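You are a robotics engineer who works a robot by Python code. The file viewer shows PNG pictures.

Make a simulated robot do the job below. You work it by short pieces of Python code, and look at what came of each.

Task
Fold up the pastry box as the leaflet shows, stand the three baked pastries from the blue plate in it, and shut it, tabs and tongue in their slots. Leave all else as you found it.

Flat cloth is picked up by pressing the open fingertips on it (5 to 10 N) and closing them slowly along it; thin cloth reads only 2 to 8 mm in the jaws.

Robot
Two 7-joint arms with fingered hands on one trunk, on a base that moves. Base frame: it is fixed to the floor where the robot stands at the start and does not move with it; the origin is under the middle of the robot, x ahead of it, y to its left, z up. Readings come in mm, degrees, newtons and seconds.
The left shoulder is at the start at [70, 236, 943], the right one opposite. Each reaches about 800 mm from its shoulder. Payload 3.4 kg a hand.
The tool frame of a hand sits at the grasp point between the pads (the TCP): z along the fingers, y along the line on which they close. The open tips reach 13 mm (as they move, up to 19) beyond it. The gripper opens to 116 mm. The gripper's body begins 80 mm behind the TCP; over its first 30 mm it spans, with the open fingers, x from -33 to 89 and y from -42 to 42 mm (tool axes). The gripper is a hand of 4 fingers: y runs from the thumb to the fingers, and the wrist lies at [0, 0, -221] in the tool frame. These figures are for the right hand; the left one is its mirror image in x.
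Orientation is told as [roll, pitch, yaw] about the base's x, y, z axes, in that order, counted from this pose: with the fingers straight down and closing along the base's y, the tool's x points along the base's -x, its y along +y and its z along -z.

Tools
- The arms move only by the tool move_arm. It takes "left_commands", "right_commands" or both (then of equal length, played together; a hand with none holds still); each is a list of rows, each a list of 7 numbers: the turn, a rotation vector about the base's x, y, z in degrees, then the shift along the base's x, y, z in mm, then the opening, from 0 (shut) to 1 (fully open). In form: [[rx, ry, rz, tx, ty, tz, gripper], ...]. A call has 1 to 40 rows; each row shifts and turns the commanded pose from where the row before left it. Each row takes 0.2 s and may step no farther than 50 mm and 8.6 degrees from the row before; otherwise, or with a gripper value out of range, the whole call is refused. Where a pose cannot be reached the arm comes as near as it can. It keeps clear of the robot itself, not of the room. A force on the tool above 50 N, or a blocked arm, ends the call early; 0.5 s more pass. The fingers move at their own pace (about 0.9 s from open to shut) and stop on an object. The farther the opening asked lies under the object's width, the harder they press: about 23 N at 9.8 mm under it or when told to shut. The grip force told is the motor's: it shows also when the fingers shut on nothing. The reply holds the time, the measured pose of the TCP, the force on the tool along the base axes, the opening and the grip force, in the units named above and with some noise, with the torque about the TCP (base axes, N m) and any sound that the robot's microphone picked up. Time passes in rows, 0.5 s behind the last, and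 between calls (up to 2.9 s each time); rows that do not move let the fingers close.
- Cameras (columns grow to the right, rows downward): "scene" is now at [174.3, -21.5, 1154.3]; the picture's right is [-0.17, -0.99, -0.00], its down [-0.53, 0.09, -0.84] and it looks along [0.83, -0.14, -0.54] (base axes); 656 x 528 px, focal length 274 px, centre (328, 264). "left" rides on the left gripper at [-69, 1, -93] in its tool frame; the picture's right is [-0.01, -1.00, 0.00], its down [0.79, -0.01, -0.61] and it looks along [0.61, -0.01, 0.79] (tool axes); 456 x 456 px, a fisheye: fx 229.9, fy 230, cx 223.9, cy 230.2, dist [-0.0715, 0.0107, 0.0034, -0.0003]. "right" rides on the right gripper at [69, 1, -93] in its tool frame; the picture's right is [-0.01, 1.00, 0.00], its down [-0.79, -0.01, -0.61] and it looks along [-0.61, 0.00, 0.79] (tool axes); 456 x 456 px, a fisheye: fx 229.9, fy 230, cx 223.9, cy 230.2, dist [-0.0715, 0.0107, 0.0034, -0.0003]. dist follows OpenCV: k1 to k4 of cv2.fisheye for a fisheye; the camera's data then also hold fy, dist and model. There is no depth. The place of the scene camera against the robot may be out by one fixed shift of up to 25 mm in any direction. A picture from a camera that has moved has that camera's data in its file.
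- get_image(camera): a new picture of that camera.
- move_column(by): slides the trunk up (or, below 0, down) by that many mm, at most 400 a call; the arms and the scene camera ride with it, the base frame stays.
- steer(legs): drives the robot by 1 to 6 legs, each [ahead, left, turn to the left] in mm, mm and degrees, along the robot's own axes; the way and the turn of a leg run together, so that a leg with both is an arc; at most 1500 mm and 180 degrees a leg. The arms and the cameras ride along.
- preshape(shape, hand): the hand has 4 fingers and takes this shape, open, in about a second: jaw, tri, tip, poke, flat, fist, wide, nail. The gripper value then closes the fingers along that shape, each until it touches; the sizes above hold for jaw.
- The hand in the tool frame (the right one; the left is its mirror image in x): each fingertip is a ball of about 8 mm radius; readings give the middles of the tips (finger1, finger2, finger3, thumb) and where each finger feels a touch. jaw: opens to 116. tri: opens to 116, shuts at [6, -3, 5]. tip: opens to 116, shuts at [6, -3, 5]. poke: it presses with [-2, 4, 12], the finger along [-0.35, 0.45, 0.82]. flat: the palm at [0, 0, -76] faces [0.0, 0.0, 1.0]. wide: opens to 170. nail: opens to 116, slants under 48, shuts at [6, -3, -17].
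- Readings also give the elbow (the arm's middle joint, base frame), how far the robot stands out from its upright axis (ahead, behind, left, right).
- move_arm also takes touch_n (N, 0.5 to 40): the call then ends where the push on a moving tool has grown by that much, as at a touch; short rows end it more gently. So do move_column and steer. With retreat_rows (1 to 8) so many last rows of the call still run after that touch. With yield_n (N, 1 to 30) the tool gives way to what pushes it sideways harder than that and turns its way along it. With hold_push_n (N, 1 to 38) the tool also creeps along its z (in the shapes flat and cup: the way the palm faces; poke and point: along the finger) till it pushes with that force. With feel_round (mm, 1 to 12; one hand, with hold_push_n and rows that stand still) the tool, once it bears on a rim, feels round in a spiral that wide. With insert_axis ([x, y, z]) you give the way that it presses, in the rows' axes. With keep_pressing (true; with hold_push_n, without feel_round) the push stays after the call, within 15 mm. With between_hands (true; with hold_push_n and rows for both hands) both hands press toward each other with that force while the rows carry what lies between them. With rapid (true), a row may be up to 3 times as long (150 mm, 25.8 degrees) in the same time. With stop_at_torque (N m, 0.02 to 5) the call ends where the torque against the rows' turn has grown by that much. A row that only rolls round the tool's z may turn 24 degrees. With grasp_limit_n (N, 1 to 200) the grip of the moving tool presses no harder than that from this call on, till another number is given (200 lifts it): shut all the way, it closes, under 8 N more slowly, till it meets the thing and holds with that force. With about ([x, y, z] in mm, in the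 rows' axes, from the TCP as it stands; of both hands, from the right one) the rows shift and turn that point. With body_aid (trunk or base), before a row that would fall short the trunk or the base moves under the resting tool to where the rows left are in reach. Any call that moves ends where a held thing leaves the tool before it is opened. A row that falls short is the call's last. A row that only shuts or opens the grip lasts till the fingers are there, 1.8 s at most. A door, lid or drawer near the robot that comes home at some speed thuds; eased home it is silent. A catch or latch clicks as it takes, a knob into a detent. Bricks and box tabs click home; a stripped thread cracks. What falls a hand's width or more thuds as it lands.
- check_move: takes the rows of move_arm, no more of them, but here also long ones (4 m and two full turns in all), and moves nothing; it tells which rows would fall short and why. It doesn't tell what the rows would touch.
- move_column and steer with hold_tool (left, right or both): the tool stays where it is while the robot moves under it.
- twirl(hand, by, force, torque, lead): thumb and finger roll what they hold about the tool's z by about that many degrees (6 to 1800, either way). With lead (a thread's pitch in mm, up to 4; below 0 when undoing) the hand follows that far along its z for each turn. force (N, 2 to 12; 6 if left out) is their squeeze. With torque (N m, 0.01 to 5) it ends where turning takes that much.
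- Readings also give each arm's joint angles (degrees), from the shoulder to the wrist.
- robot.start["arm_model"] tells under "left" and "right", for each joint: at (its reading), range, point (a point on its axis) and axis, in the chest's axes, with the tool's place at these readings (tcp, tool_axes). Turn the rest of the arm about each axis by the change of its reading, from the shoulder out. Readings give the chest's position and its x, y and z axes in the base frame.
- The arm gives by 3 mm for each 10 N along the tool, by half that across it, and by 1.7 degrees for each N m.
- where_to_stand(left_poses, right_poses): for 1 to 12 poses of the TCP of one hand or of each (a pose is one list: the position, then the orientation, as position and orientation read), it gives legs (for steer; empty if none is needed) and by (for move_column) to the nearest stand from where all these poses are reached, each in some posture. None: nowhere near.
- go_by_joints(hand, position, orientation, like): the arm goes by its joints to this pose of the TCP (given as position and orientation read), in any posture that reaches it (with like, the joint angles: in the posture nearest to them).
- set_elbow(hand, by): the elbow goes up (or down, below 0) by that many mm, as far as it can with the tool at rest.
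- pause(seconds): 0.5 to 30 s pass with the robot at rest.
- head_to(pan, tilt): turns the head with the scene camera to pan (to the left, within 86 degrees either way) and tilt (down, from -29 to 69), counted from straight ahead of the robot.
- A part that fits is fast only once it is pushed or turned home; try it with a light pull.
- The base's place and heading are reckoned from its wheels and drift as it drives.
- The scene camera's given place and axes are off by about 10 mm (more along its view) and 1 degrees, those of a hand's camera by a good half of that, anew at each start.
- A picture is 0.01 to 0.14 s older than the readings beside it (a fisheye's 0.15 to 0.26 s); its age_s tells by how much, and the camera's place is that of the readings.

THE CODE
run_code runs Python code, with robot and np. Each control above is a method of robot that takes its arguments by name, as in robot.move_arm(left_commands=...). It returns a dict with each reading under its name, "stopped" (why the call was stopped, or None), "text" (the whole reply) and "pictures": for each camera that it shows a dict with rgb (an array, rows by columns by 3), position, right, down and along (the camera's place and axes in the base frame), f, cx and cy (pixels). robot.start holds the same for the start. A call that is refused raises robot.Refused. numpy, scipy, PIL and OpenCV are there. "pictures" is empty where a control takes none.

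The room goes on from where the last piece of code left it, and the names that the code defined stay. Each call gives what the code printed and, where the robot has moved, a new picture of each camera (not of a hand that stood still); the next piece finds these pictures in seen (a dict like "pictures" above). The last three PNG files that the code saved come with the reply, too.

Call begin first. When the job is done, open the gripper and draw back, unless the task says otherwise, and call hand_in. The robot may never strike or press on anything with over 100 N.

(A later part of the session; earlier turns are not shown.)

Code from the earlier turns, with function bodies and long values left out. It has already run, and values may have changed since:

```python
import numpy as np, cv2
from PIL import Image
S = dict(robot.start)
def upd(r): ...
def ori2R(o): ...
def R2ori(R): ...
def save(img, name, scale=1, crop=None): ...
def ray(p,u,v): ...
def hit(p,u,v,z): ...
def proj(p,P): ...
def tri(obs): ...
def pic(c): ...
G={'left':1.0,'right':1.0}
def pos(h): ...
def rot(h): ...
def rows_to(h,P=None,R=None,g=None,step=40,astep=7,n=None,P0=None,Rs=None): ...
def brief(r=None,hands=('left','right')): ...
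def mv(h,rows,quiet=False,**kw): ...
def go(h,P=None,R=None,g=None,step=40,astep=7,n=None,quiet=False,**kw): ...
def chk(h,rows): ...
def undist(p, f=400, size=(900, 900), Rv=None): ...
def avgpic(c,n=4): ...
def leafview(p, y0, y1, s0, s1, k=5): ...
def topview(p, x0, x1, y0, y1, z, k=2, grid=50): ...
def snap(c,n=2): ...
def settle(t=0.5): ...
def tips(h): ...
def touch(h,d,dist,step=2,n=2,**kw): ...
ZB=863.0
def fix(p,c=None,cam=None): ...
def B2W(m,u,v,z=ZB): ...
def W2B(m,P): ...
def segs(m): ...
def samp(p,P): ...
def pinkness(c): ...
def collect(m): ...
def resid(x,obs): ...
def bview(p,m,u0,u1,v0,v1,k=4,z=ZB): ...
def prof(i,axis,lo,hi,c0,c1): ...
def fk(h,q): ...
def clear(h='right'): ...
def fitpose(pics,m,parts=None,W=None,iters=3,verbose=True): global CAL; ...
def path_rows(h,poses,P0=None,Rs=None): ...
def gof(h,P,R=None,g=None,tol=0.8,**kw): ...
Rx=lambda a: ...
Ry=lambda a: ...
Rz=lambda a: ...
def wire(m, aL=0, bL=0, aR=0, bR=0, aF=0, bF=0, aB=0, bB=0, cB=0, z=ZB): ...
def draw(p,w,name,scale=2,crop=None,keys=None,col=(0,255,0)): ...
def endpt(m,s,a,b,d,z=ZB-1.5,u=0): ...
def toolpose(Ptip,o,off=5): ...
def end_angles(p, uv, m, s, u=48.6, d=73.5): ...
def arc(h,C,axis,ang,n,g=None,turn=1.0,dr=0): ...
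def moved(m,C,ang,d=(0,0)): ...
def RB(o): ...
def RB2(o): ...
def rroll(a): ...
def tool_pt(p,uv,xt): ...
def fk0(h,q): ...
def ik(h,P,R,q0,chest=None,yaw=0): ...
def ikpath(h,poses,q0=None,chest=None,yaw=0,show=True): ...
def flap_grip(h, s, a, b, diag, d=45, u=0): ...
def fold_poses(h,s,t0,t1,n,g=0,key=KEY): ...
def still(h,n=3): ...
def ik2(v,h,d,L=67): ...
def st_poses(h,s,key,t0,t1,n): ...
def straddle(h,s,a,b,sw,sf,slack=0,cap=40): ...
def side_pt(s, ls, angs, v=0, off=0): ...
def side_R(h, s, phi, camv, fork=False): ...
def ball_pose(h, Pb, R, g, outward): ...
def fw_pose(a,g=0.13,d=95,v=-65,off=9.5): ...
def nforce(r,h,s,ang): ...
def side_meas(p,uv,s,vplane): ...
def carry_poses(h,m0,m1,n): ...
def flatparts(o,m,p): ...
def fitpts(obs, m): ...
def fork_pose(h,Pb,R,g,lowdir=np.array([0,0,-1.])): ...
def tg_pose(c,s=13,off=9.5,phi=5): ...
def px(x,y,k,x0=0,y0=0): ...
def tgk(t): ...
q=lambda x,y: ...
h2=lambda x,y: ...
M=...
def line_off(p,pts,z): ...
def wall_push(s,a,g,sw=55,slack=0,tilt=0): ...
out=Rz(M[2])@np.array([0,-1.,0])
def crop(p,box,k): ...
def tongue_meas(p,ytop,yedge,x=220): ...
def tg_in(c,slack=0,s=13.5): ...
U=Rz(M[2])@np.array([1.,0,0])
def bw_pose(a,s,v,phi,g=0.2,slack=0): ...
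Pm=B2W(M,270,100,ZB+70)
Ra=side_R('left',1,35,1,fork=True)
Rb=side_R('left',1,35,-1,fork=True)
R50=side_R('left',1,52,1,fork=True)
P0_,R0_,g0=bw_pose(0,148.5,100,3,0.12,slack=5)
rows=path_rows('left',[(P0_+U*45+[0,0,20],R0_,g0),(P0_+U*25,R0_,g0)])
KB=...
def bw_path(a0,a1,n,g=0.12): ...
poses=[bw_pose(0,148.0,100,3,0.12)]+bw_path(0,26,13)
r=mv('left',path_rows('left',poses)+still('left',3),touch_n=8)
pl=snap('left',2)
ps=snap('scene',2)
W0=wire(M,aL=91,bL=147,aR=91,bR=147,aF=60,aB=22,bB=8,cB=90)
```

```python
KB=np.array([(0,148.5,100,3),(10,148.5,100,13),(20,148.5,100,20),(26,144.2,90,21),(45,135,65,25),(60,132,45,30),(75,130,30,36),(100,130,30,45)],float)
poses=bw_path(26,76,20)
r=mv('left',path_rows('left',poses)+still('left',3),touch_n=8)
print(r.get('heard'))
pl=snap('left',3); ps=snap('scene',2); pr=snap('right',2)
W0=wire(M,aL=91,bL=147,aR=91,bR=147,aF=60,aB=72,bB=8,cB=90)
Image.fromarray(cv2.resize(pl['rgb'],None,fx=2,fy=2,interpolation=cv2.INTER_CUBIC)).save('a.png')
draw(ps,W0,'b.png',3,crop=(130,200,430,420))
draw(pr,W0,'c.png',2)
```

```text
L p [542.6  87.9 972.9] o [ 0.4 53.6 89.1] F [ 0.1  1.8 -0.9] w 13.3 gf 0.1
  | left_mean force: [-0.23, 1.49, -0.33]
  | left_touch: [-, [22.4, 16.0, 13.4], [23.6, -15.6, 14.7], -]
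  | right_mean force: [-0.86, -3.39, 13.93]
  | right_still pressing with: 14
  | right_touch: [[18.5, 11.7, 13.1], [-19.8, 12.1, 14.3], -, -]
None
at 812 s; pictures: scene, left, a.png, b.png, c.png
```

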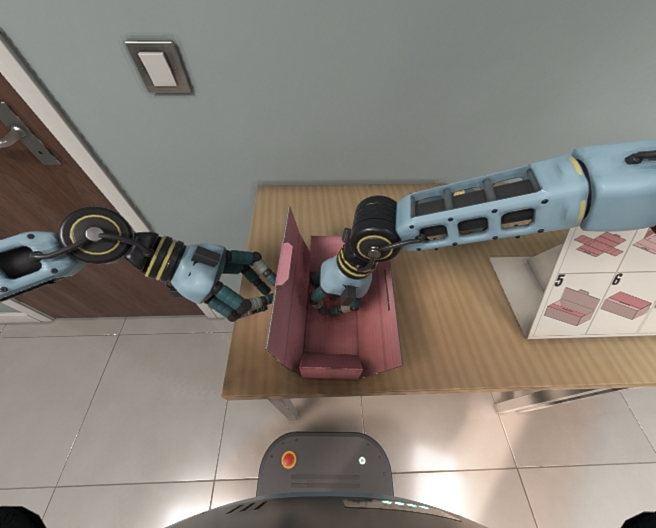

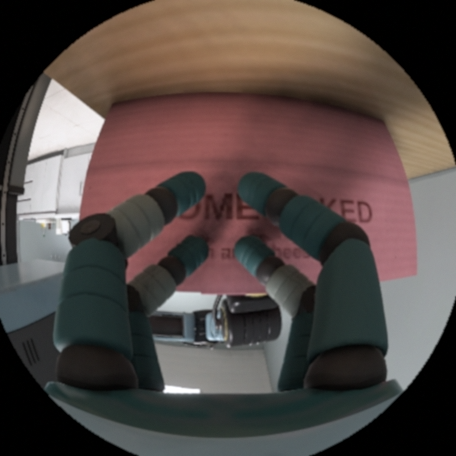

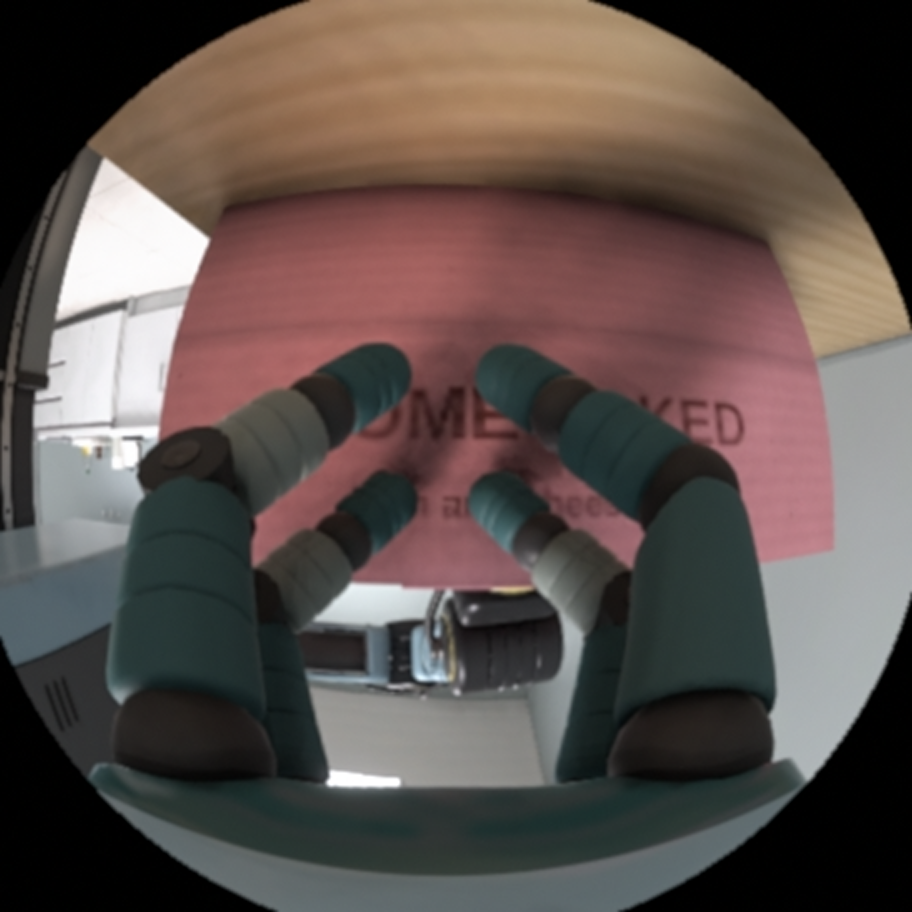

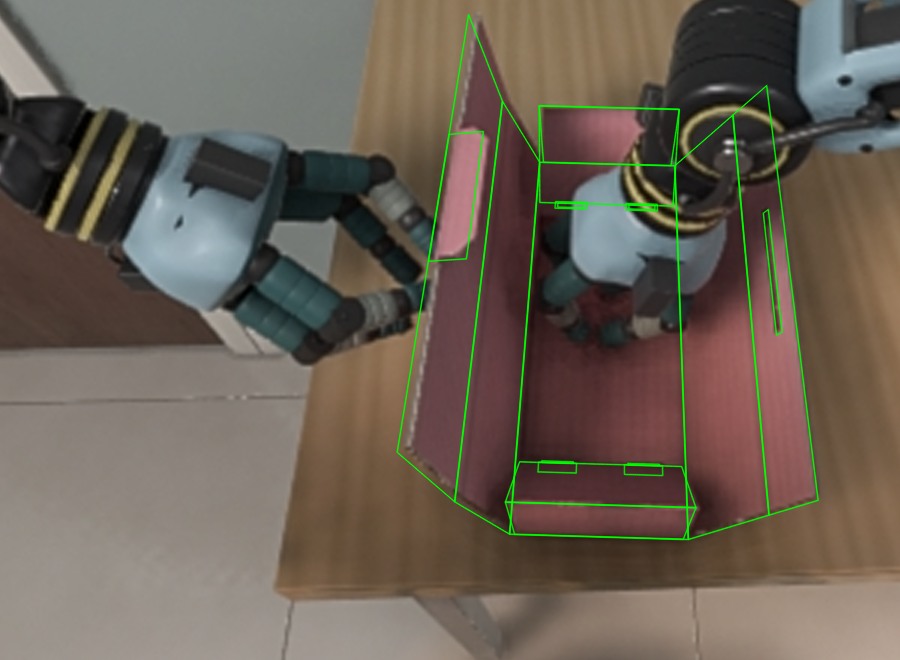

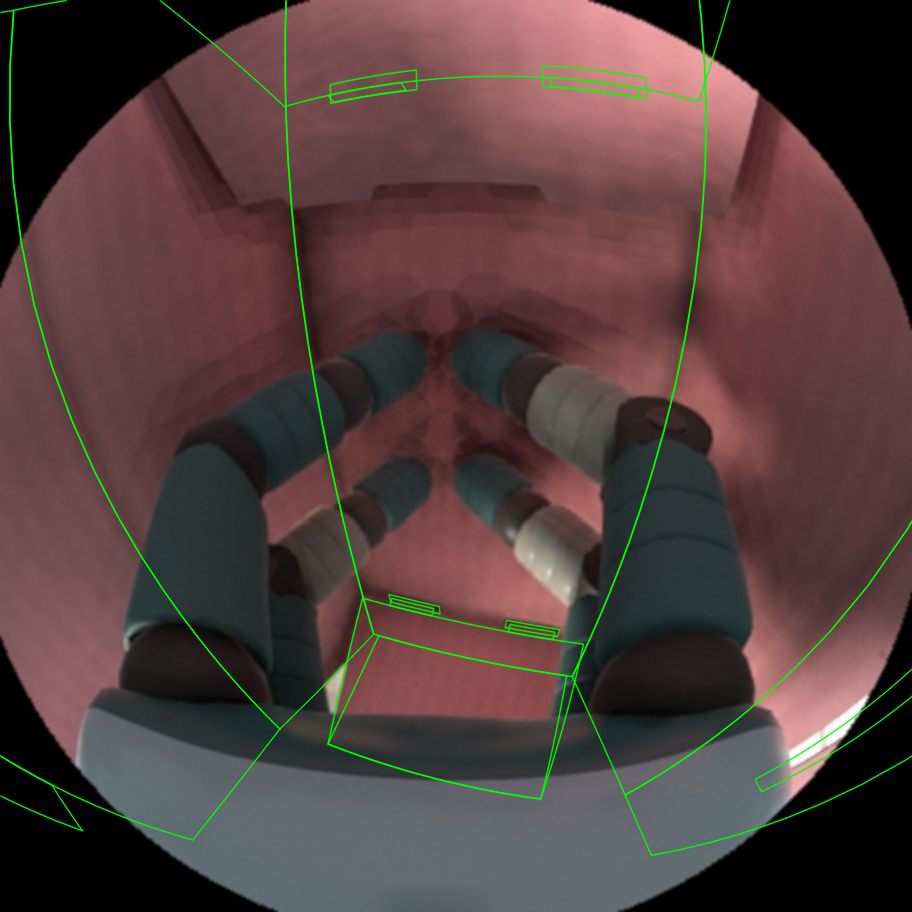

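```python
poses=bw_path(76,91,8)
r=mv('left',path_rows('left',poses)+still('left',3),touch_n=3)
print(r.get('heard'))
pl=snap('left',3); ps=snap('scene',2); pr=snap('right',2)
W0=wire(M,aL=91,bL=147,aR=98,bR=115,aF=60,aB=87,bB=9,cB=90)
draw(ps,W0,'b.png',3,crop=(180,180,430,420))
draw(pr,W0,'c.png',2)
```

```text
L p [545.2  53.3 981.7] o [-0.1 48.3 88.7] F [0.2 1.2 1. ] w 13.1 gf 0.1
  | left_mean force: [-0.4, 1.83, 0.62]
  | left_touch: [-, [22.3, 16.1, 13.7], -, -]
  | right_mean force: [0.16, -2.59, 14.0]
  | right_still pressing with: 14
  | right_touch: [[19.2, 12.2, 14.0], [-18.7, 12.7, 13.7], -, -]
None
at 814 s; pictures: scene, left, b.png, c.png
```

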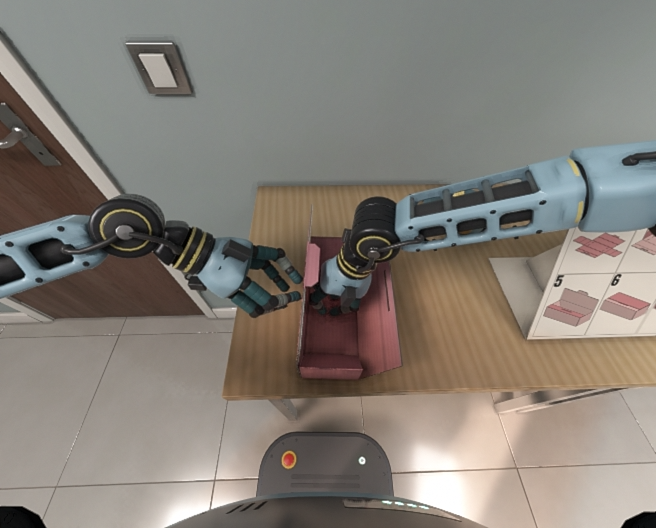

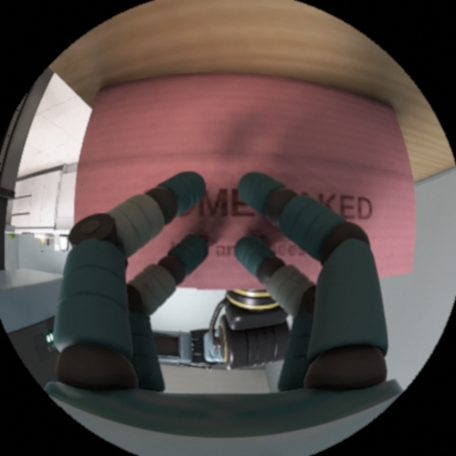

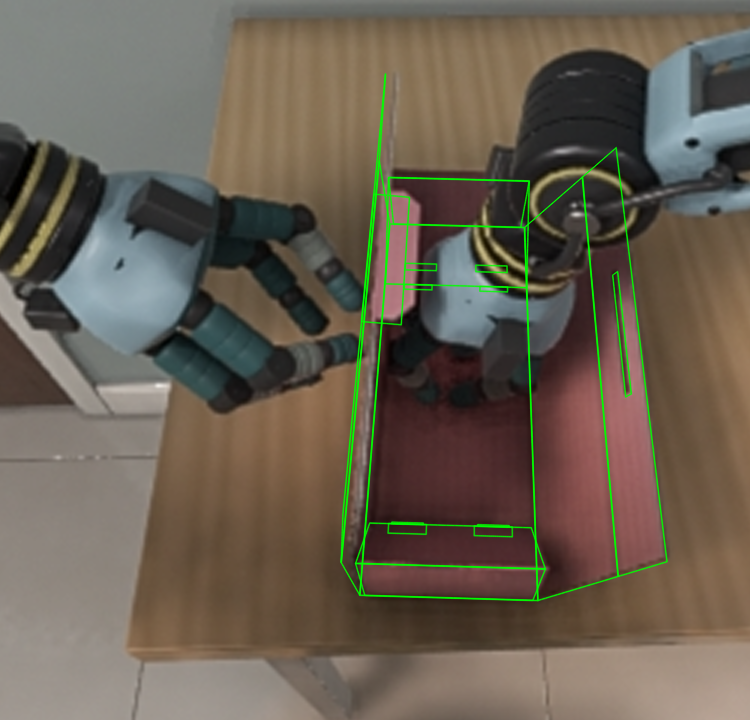

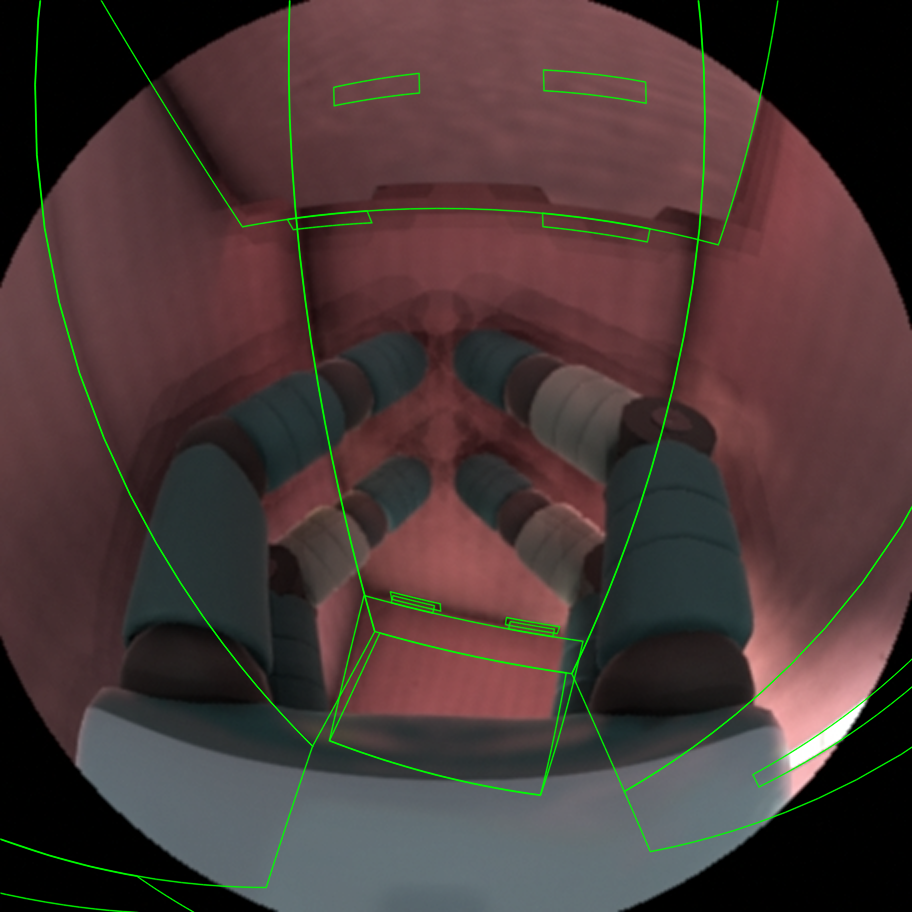

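```python
r=settle(6); print(r['left_mean force'], r.get('heard'))
poses=bw_path(91,61,6)
r=mv('left',path_rows('left',poses)+[[0,0,0,*(U*10),0.12]]*2); print(r.get('heard'))
r=go('right',pos('right')+[0,0,60],step=10,quiet=True); print(r.get('heard'))
r=go('right',B2W(M,-15,-10,ZB+130),side_R('right',-1,80,-1),step=20)
settle(1)
pl=snap('left',3); ps=snap('scene',2); pr=snap('right',3)
W0=wire(M,aL=91,bL=147,aR=93,bR=118,aF=60,aB=68,bB=4,cB=90)
draw(pl,None,'a.png',2)
draw(ps,W0,'b.png',3,crop=(180,180,430,420))
draw(pr,W0,'c.png',2)
```

```text
[0.09, 1.15, 0.21] None
L p [529.6 136.3 958.5] o [-0.6 59.8 88.4] F [0.7 0.5 1. ] w 13.1 gf 0.1
  | right_still pressing with: 14
  | right_touch: [[18.3, 11.8, 14.0], [-19.4, 11.8, 13.5], -, -]
None
None
R p [582.4 -34.4 994.6] o [-10.1   0.1 178.6] F [0.1 0.8 0.5] w 7.3 gf 0.1
at 826 s; pictures: scene, right, left, a.png, b.png, c.png
```

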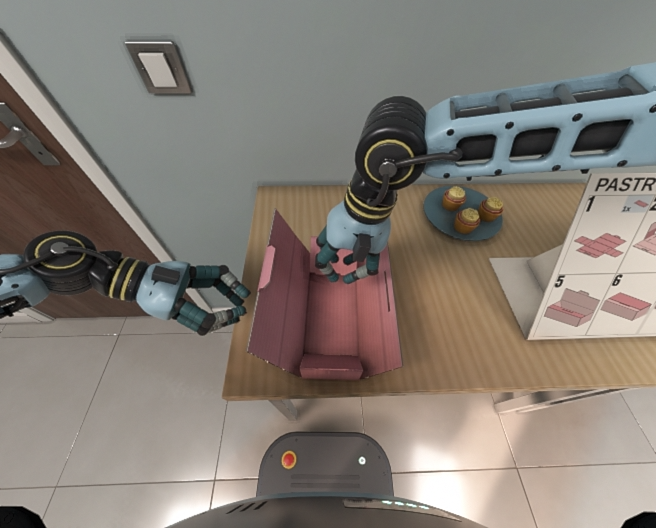

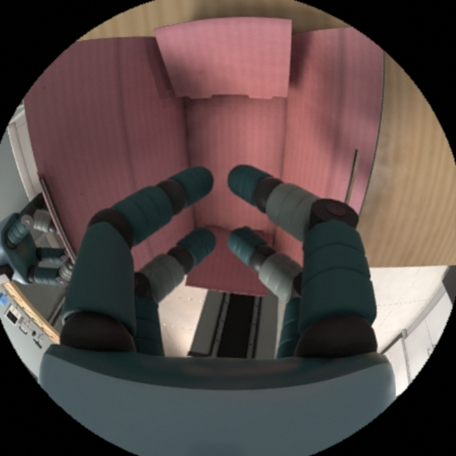

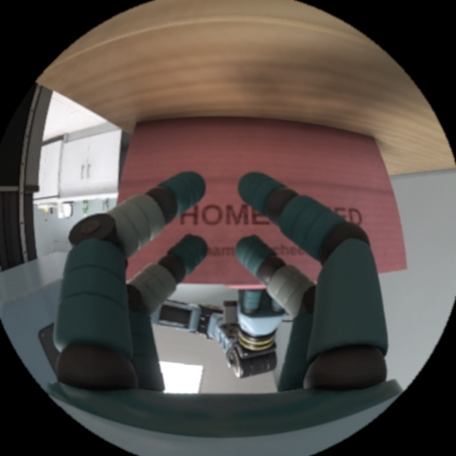

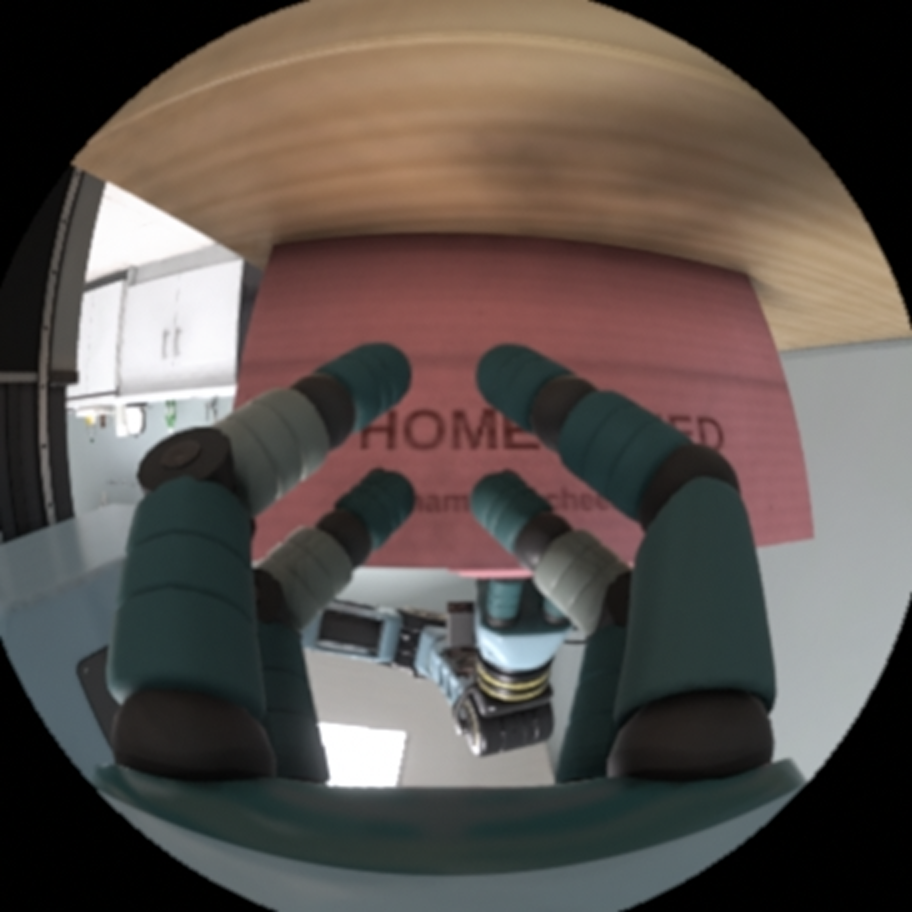

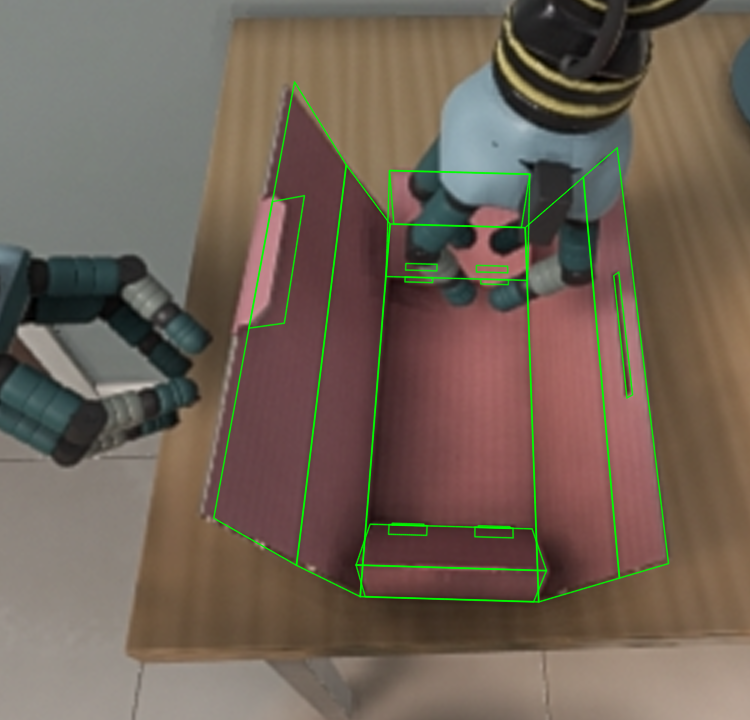

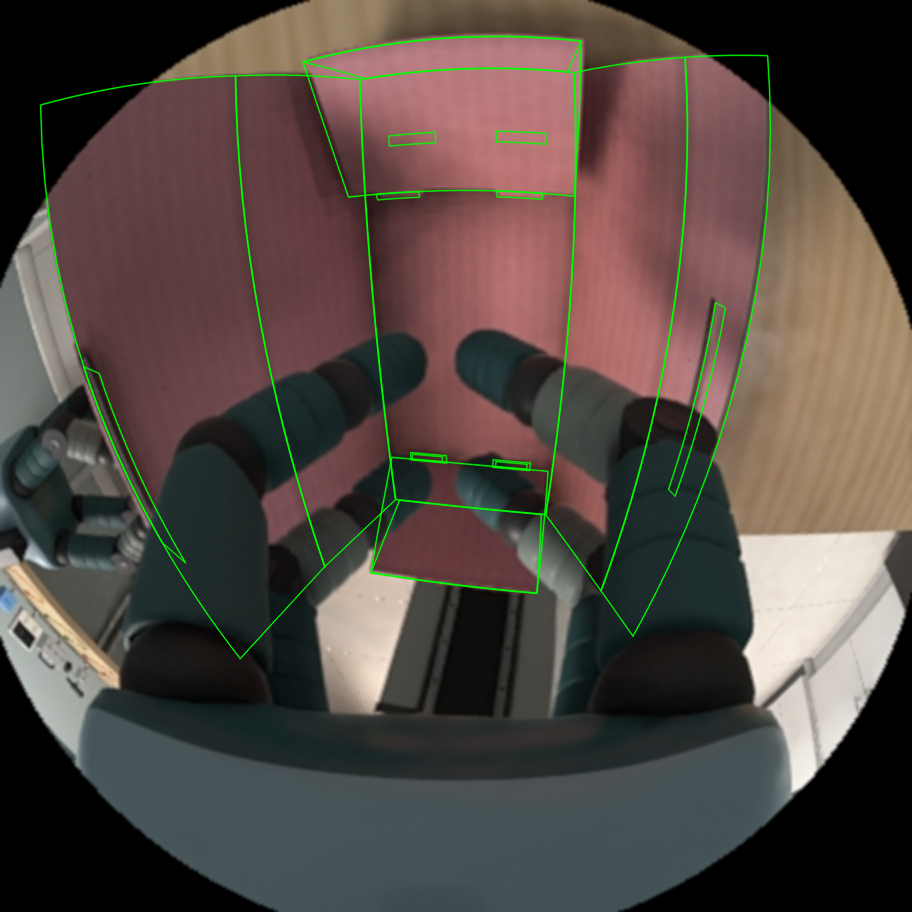

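```python
P,R,g=straddle('left',-1,93,118,52,45,slack=7)
print(P,R2ori(R),g)
rows=path_rows('right',[(B2W(M,-10,-60,ZB+160),Rz(-45)@rot('right'),0.3),(P+[0,0,90],R,g)])
chk('right',rows)
r=mv('right',rows); clear()
Rh=Rz(M[2])@Rx(-10)@Rz(-M[2])@side_R('left',1,90,-1)
print(R2ori(Rh), Rh[:,2])
Ph=B2W(M,0,50,ZB+14+3.3)
rows=path_rows('left',[(B2W(M,200,60,ZB+120),side_R('left',1,45,-1,fork=True),0.1),(B2W(M,170,70,ZB+200),Rz(45)@Rh,0.1),(B2W(M,0,70,ZB+200),Rh,0.1)])
chk('left',rows)
ikpath('left',[(B2W(M,170,70,ZB+200),Rz(45)@Rh,0.1),(B2W(M,0,70,ZB+200),Rh,0.1),(Ph,Rh,0.1)])
```

```text
[687.8 -23.8 921.8] [ 4.5  0.  88.8] 0.41839252643478314
every row is in reach
right fingertips at the last pose, as now bent (base frame): [[676.0, -44.0, 1008.0], [677.0, -6.0, 1009.0], [699.0, -6.0, 1007.0], [698.0, -43.0, 1007.0]]
R p [ 688.   -27.  1011.2] o [ 4.5  0.2 88.9] F [-0.4 -0.1 -0.5] w 48.2 gf 0.1
right axis dist to leaflet (upper, fore, hand) [255. 253. 359.] elbow [506.0, -253.6, 1288.2] q [111.6, 5.9, -116.8, 68.7, -56.9, 79.6, 54.3]
[ -0.  -10.   -1.2] [ 0.2 -0.  -1. ]
every row is in reach
left fingertips at the last pose, as now bent (base frame): [[521.0, -5.0, 1061.0], [484.0, -5.0, 1055.0], [483.0, -35.0, 1056.0], [520.0, -35.0, 1061.0]]
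[100.  52. -81. 138. -81. 103.  40.] err 0.1 elbow [ 436.  422. 1235.] wrist [ 478.  123. 1281.]
[107.  18. -87. 121. -82.  91.  12.] err 0.0 elbow [ 505.  283. 1277.] wrist [ 463.  -19. 1281.]
[  91.   15. -109.  116. -108.   75.   14.] err 0.0 elbow [ 519.  268. 1194.] wrist [ 483.  -20. 1098.]
at 829 s; pictures: scene, right
```

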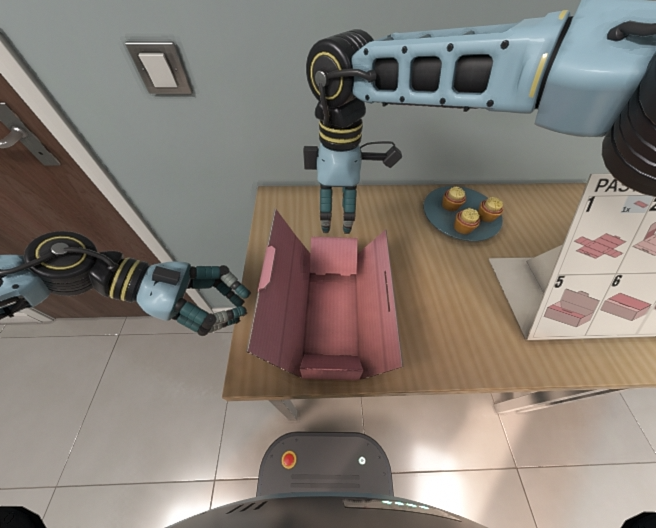

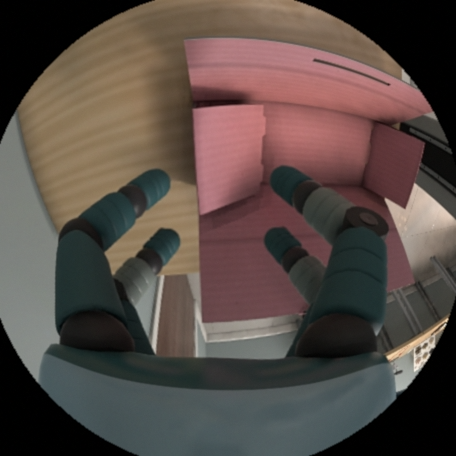

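```python
r=mv('left',rows)
Ph=B2W(M,0,32,ZB+14+3.3)
r=go('left',Ph+[0,0,100],Rh,0.1,quiet=True)
r=gof('left',Ph+[0,0,12],Rh,0.1,step=20)
r=touch('left',[0,0,-1],22,step=1,n=2.5)
r=mv('left',[[0,0,0,0,0,0,G['left']]]*7,hold_push_n=12,keep_pressing=True)
pl=snap('left',3); ps=snap('scene',2); pr=snap('right',3)
W0=wire(M,aL=91,bL=147,aR=93,bR=118,aF=60,aB=66,bB=3,cB=90)
draw(pl,W0,'a.png',2)
draw(ps,W0,'b.png',3,crop=(180,130,430,420))
draw(pr,W0,'c.png',2)
```

```text
L p [ 503.1  -18.5 1063.1] o [  0.3 -10.1  -1.2] F [ 0.2  0.4 -0.5] w 11.4 gf 0.1
L p [541.1 -22.5 892.2] o [  0.3 -10.   -1.6] F [-0.4 -0.8  0.4] w 11.4 gf 0.1
L p [540.7 -22.2 880.1] o [  0.3 -10.   -1.6] F [ 0.1 -0.8  1.2] w 11.5 gf 0.0
  STOPPED: stopped in row 14 (left hand): the force on the tool changed by as much as was asked; the commanded pose now lies on the row's line, as far along as the tool got
  | left_touch: [-, [23.0, 14.8, 13.9], -, -]
  | stopped in row 14 (left hand): the force on the tool changed by as much as was asked; the commanded pose now lies on the row's line, as far along as the tool got
L p [540.8 -22.7 879.8] o [ 0.3 -9.8 -1.6] F [ 0.8  1.4 13.3] w 11.3 gf 0.1
  | left_mean force: [0.29, 0.48, 10.47]
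  | left_still pressing with: 12
  | left_touch: [-, [23.4, 15.6, 13.9], [22.9, -14.8, 14.2], -]
  | right_mean force: [0.04, 0.18, 0.07]
at 843 s; pictures: scene, left, a.png, b.png, c.png
```

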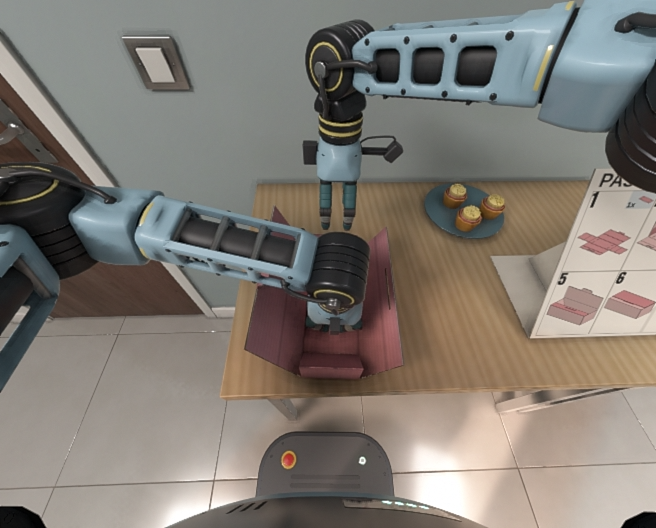

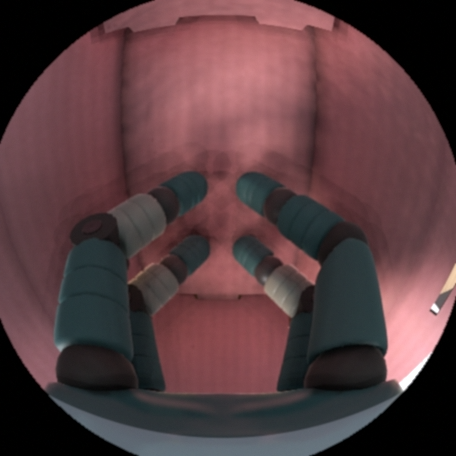

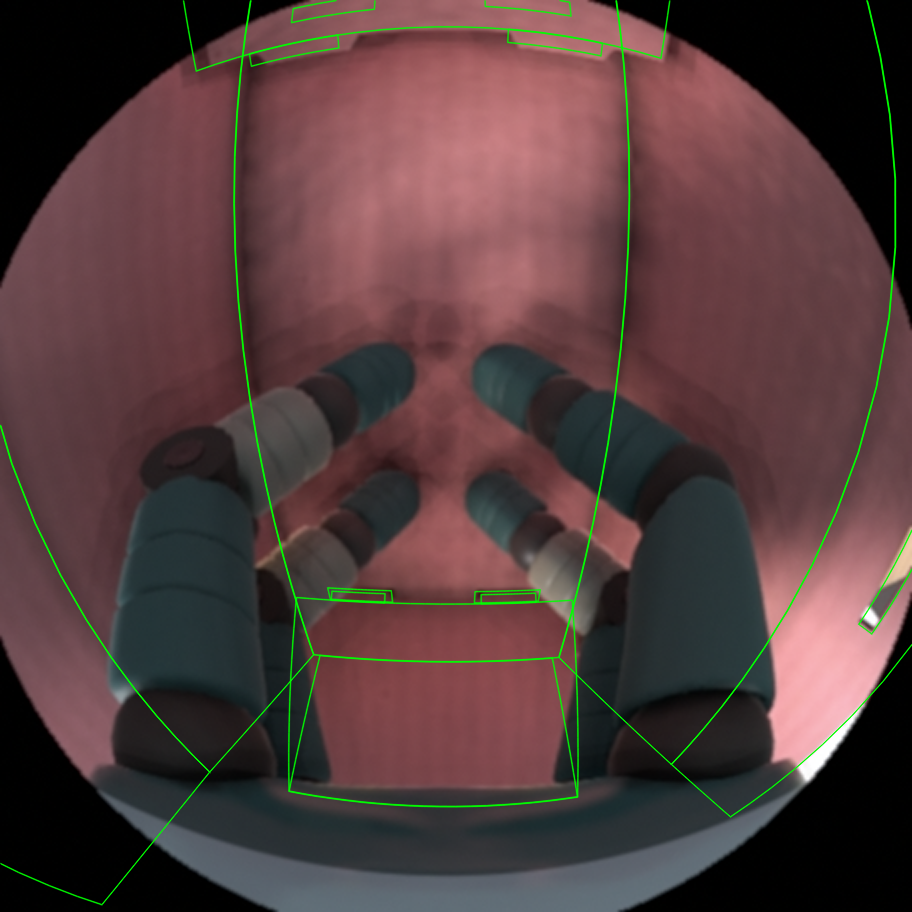

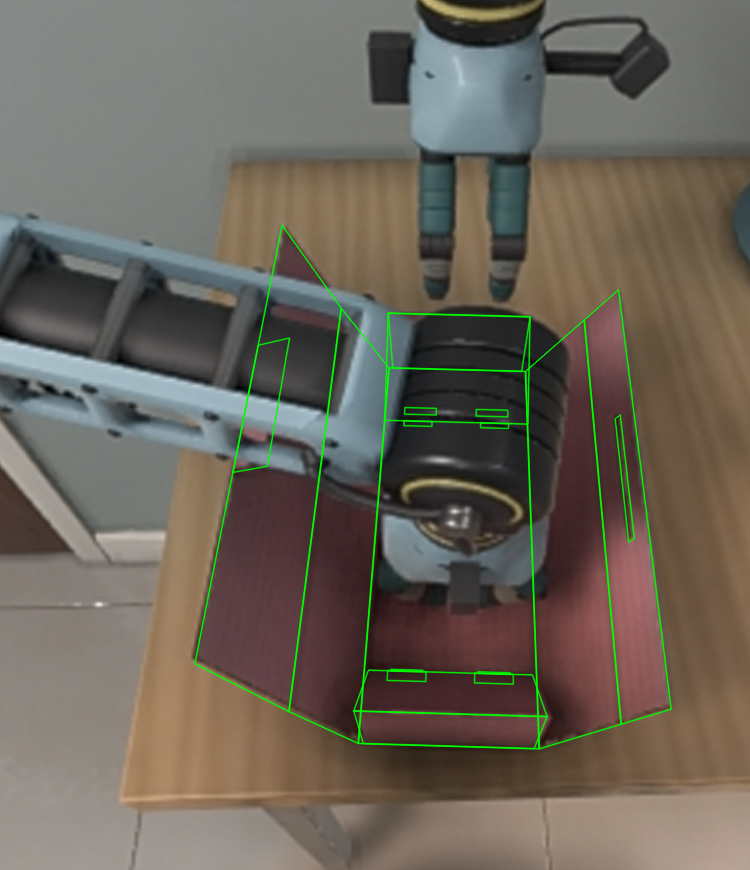

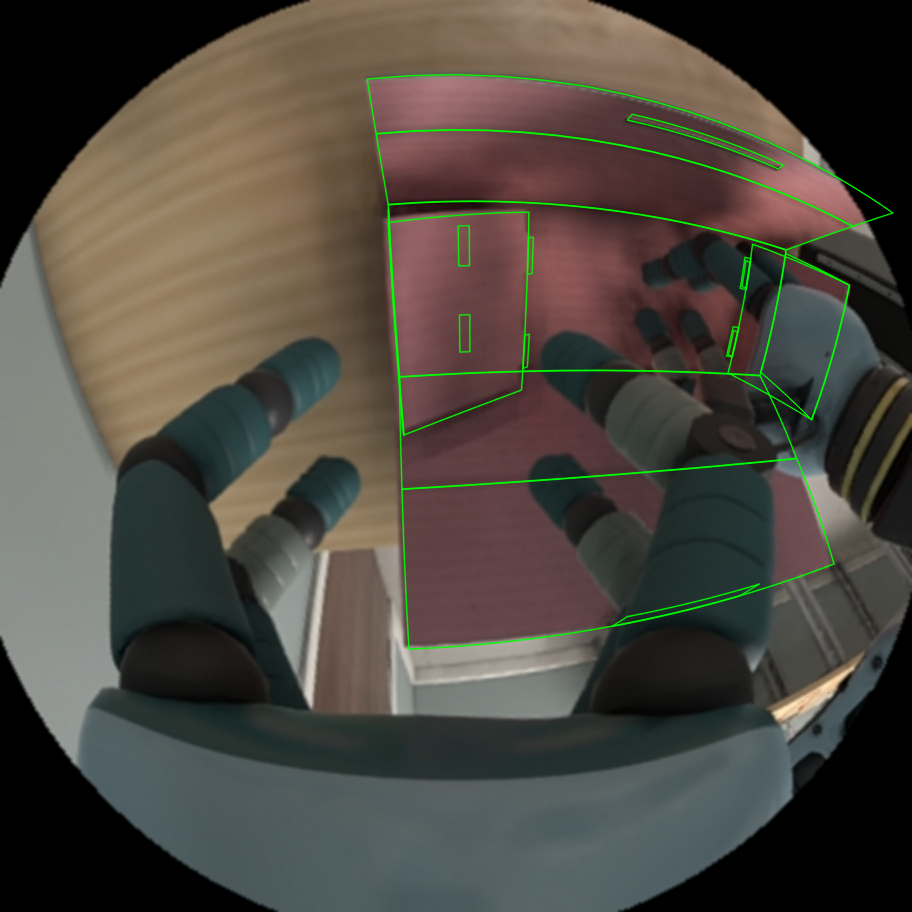

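```python
KN=np.array([(93,118,50,45),(97,130,48,41),(98,137,46,38),(92,145.5,46,38)],float)
P,R,g=straddle('left',-1,93,118,50,45,slack=6)
r=go('right',P+[0,0,30],R,g,quiet=True); 
r=gof('right',P,R,g,step=10)
poses=st_poses('left',-1,KN,0,3,18)
for p in poses[2::3]: print(p[0],R2ori(p[1]),round(p[2]*116,1))
r=mv('right',path_rows('right',poses)+[[0,0,0,0,0,0,poses[-1][2]]]*3,touch_n=8)
print(r.get('heard'), poses[-1][2]*116)
pl=snap('left',2); pr=snap('right',2)
W0=wire(M,aL=91,bL=147,aR=92,bR=145.5,aF=60,aB=66,bB=3,cB=90)
draw(pl,None,'b.png',4,crop=(100,0,350,80))
draw(pr,W0,'c.png',2)
```

```text
R p [688.  -25.3 920.6] o [ 5.8 -0.2 88.8] F [-0.7 -0.9 -0.1] w 48.2 gf 0.1
  | left_still pressing with: 12
  | left_touch: [-, [22.7, 14.8, 12.7], [22.7, -14.0, 13.3], -]
[685.5 -23.8 914.8] [-2.9  0.  88.8] 34.5
[685.4 -23.8 912.4] [-7.1  0.  88.8] 31.0
[686.2 -23.8 911.2] [-7.9  0.  88.8] 28.7
[687.1 -23.8 910.2] [-8.4  0.  88.8] 26.4
[690.3 -23.9 910. ] [-8.8  0.  88.8] 24.8
[693.5 -24.  909.6] [-9.2  0.  88.8] 23.2
R p [693.4 -23.3 910.5] o [-9.4  0.5 88.8] F [-0.6  0.7  2.8] w 23.1 gf 0.0
  | left_mean force: [-0.24, 0.29, 11.63]
  | left_still pressing with: 12
  | left_touch: [-, [23.4, 15.3, 14.0], [23.4, -15.1, 13.9], -]
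  | right_mean force: [-1.56, -0.22, 3.39]
  | right_touch: [[19.0, 14.0, 8.5], [-18.9, 13.7, 8.4], -, -]
None 23.164917612555698
at 852 s; pictures: scene, right, b.png, c.png
```

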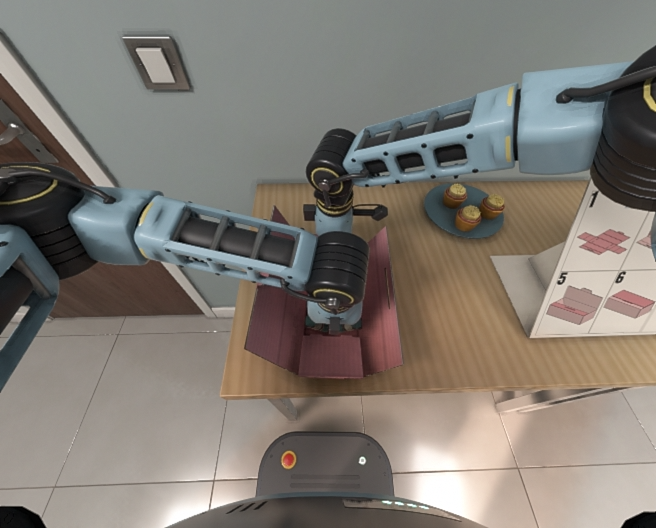

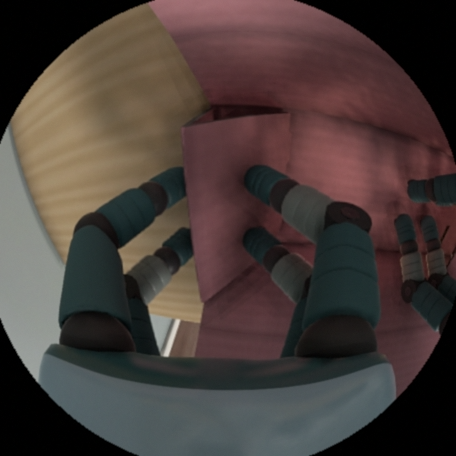

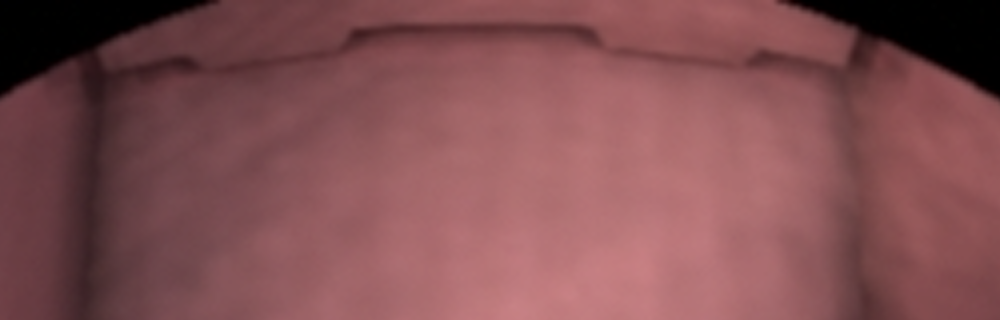

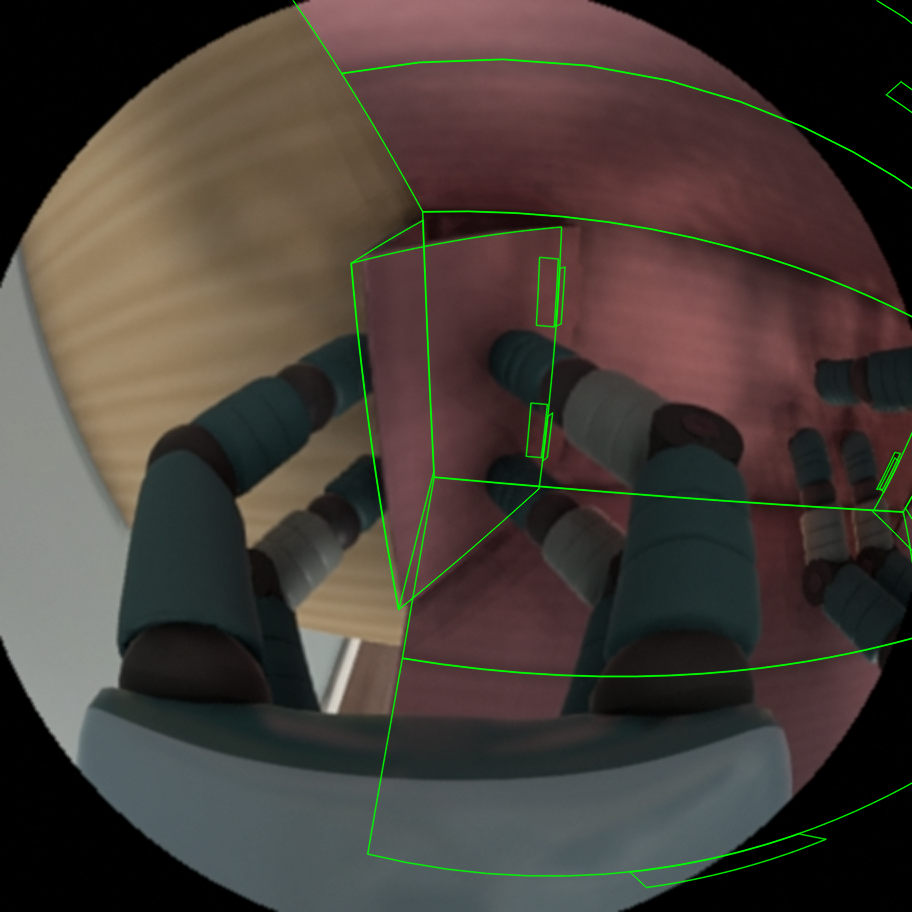

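```python
pl_pre=pl
g=G['right']; log=[]
for i in range(7):
    g-=0.6/116
    r=mv('right',[[0,0,0,*(out*0.9),g]]*2+[[0,0,0,0,0,0,g]]*3,quiet=True)
    print(i,pos('right'),S['right_grip_width'],r['right_mean force'],r.get('heard'),r['stopped'],[x is not None for x in r.get('right_touch',[])])
    if r.get('heard'): break
pl=snap('left',3); pr=snap('right',3)
pr_click=pr; pl_click=pl
draw(pl_pre,None,'a.png',2)
draw(pl,None,'b.png',4,crop=(100,0,350,80))
draw(pr,None,'c.png',5,crop=(150,70,330,200))
```

```text
0 [695.  -23.2 908.5] 22.3 [-1.29, -0.1, 3.62] None None [True, True, False, False]
1 [697.1 -23.1 908.9] 22.2 [-1.03, -0.78, 2.01] None None [True, True, False, False]
2 [699.6 -22.5 910.1] 20.5 [-1.03, -0.94, 0.8] None None [True, True, False, False]
3 [702.5 -23.4 908.9] 21.0 [-0.99, 0.07, 0.98] None None [True, True, False, False]
4 [703.5 -23.2 908.8] 20.1 [-1.15, 0.97, 1.64] None None [True, True, False, False]
5 [704.6 -22.7 908.4] 20.6 [-1.05, -0.21, 0.52] None None [True, True, False, False]
6 [705.9 -23.7 909.2] 18.8 [-1.0, -0.1, 0.78] None None [True, True, False, False]
at 862 s; pictures: scene, right, a.png, b.png, c.png
```

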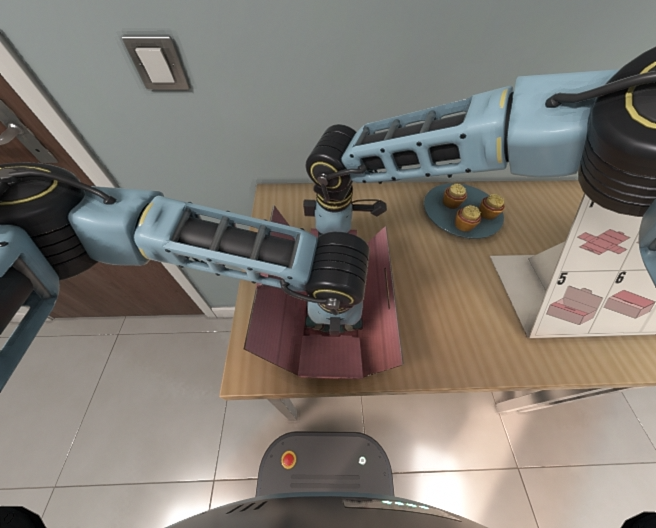

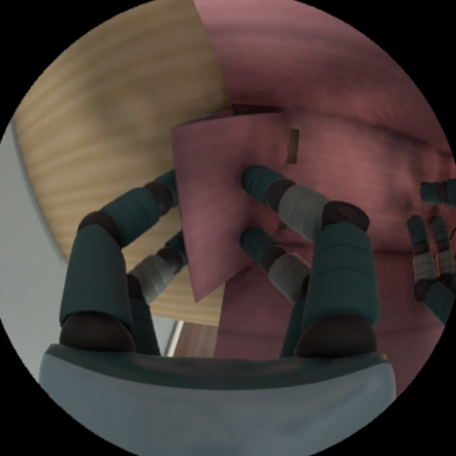

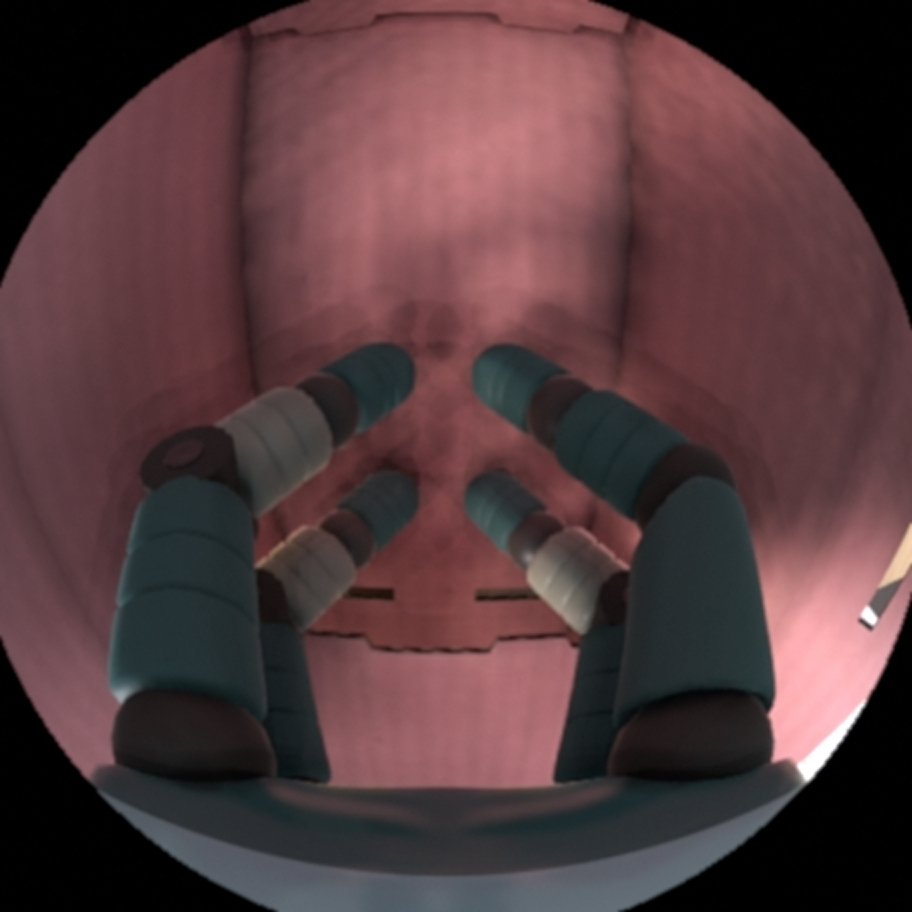

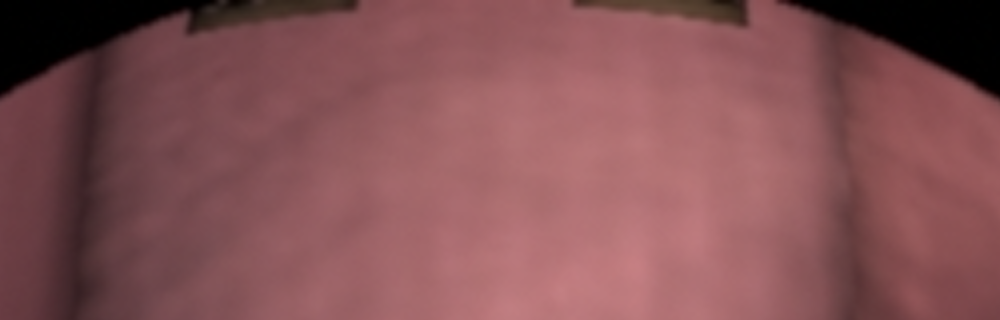

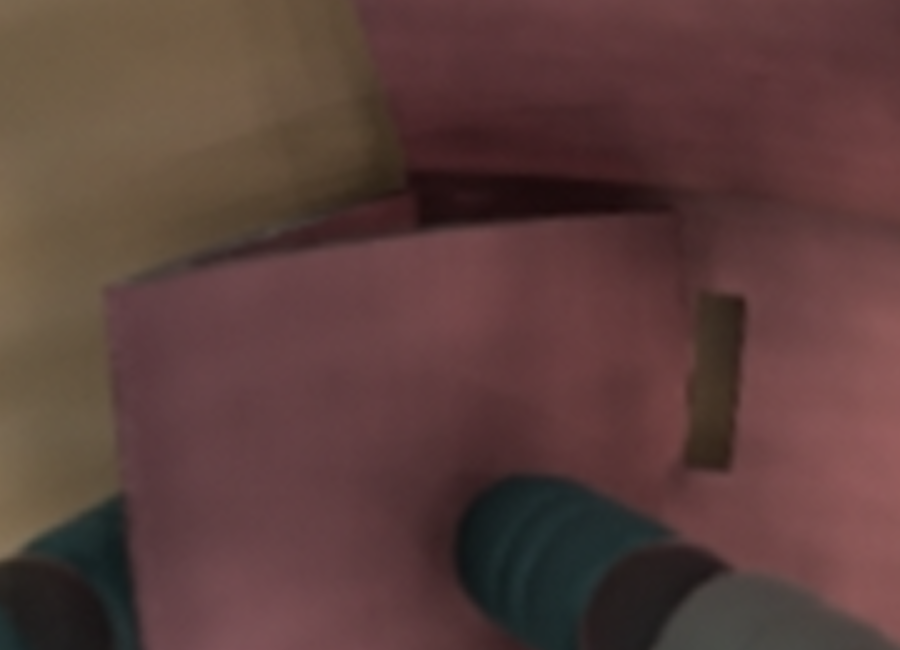

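```python
g=G['right']
def tch(r,h='right'): return ''.join('x' if x is not None else '-' for x in (r.get(h+'_touch') or [None]*4))
for i in range(4):
    r=mv('right',[[0,0,0,*(-out*0.6),g]]*2+[[0,0,0,0,0,0,g]]*3,quiet=True)
    print(i,pos('right'),S['right_grip_width'],r['right_mean force'],r.get('heard'),r['stopped'],tch(r))
    if r.get('heard'): break
pl=snap('left',3); pr=snap('right',3)
W0=wire(M,aL=91,bL=147,aR=86,bR=151,aF=60,aB=66,bB=3,cB=90)
draw(pl,None,'b.png',4,crop=(100,0,350,80))
draw(pr,None,'a.png',5,crop=(150,70,330,200))
draw(pr,W0,'c.png',2)
```

```text
0 [706.2 -23.6 909. ] 18.6 [-0.61, 0.01, 0.78] None None x---
1 [706.5 -24.4 908.7] 18.1 [-0.79, 0.55, 0.72] None None x---
2 [703.5 -23.6 909.4] 19.0 [-0.36, -0.47, 0.96] None None xx--
3 [703.1 -23.1 909.5] 17.7 [-0.84, -0.33, 1.32] None None xxx-
at 868 s; pictures: scene, right, b.png, a.png, c.png
```

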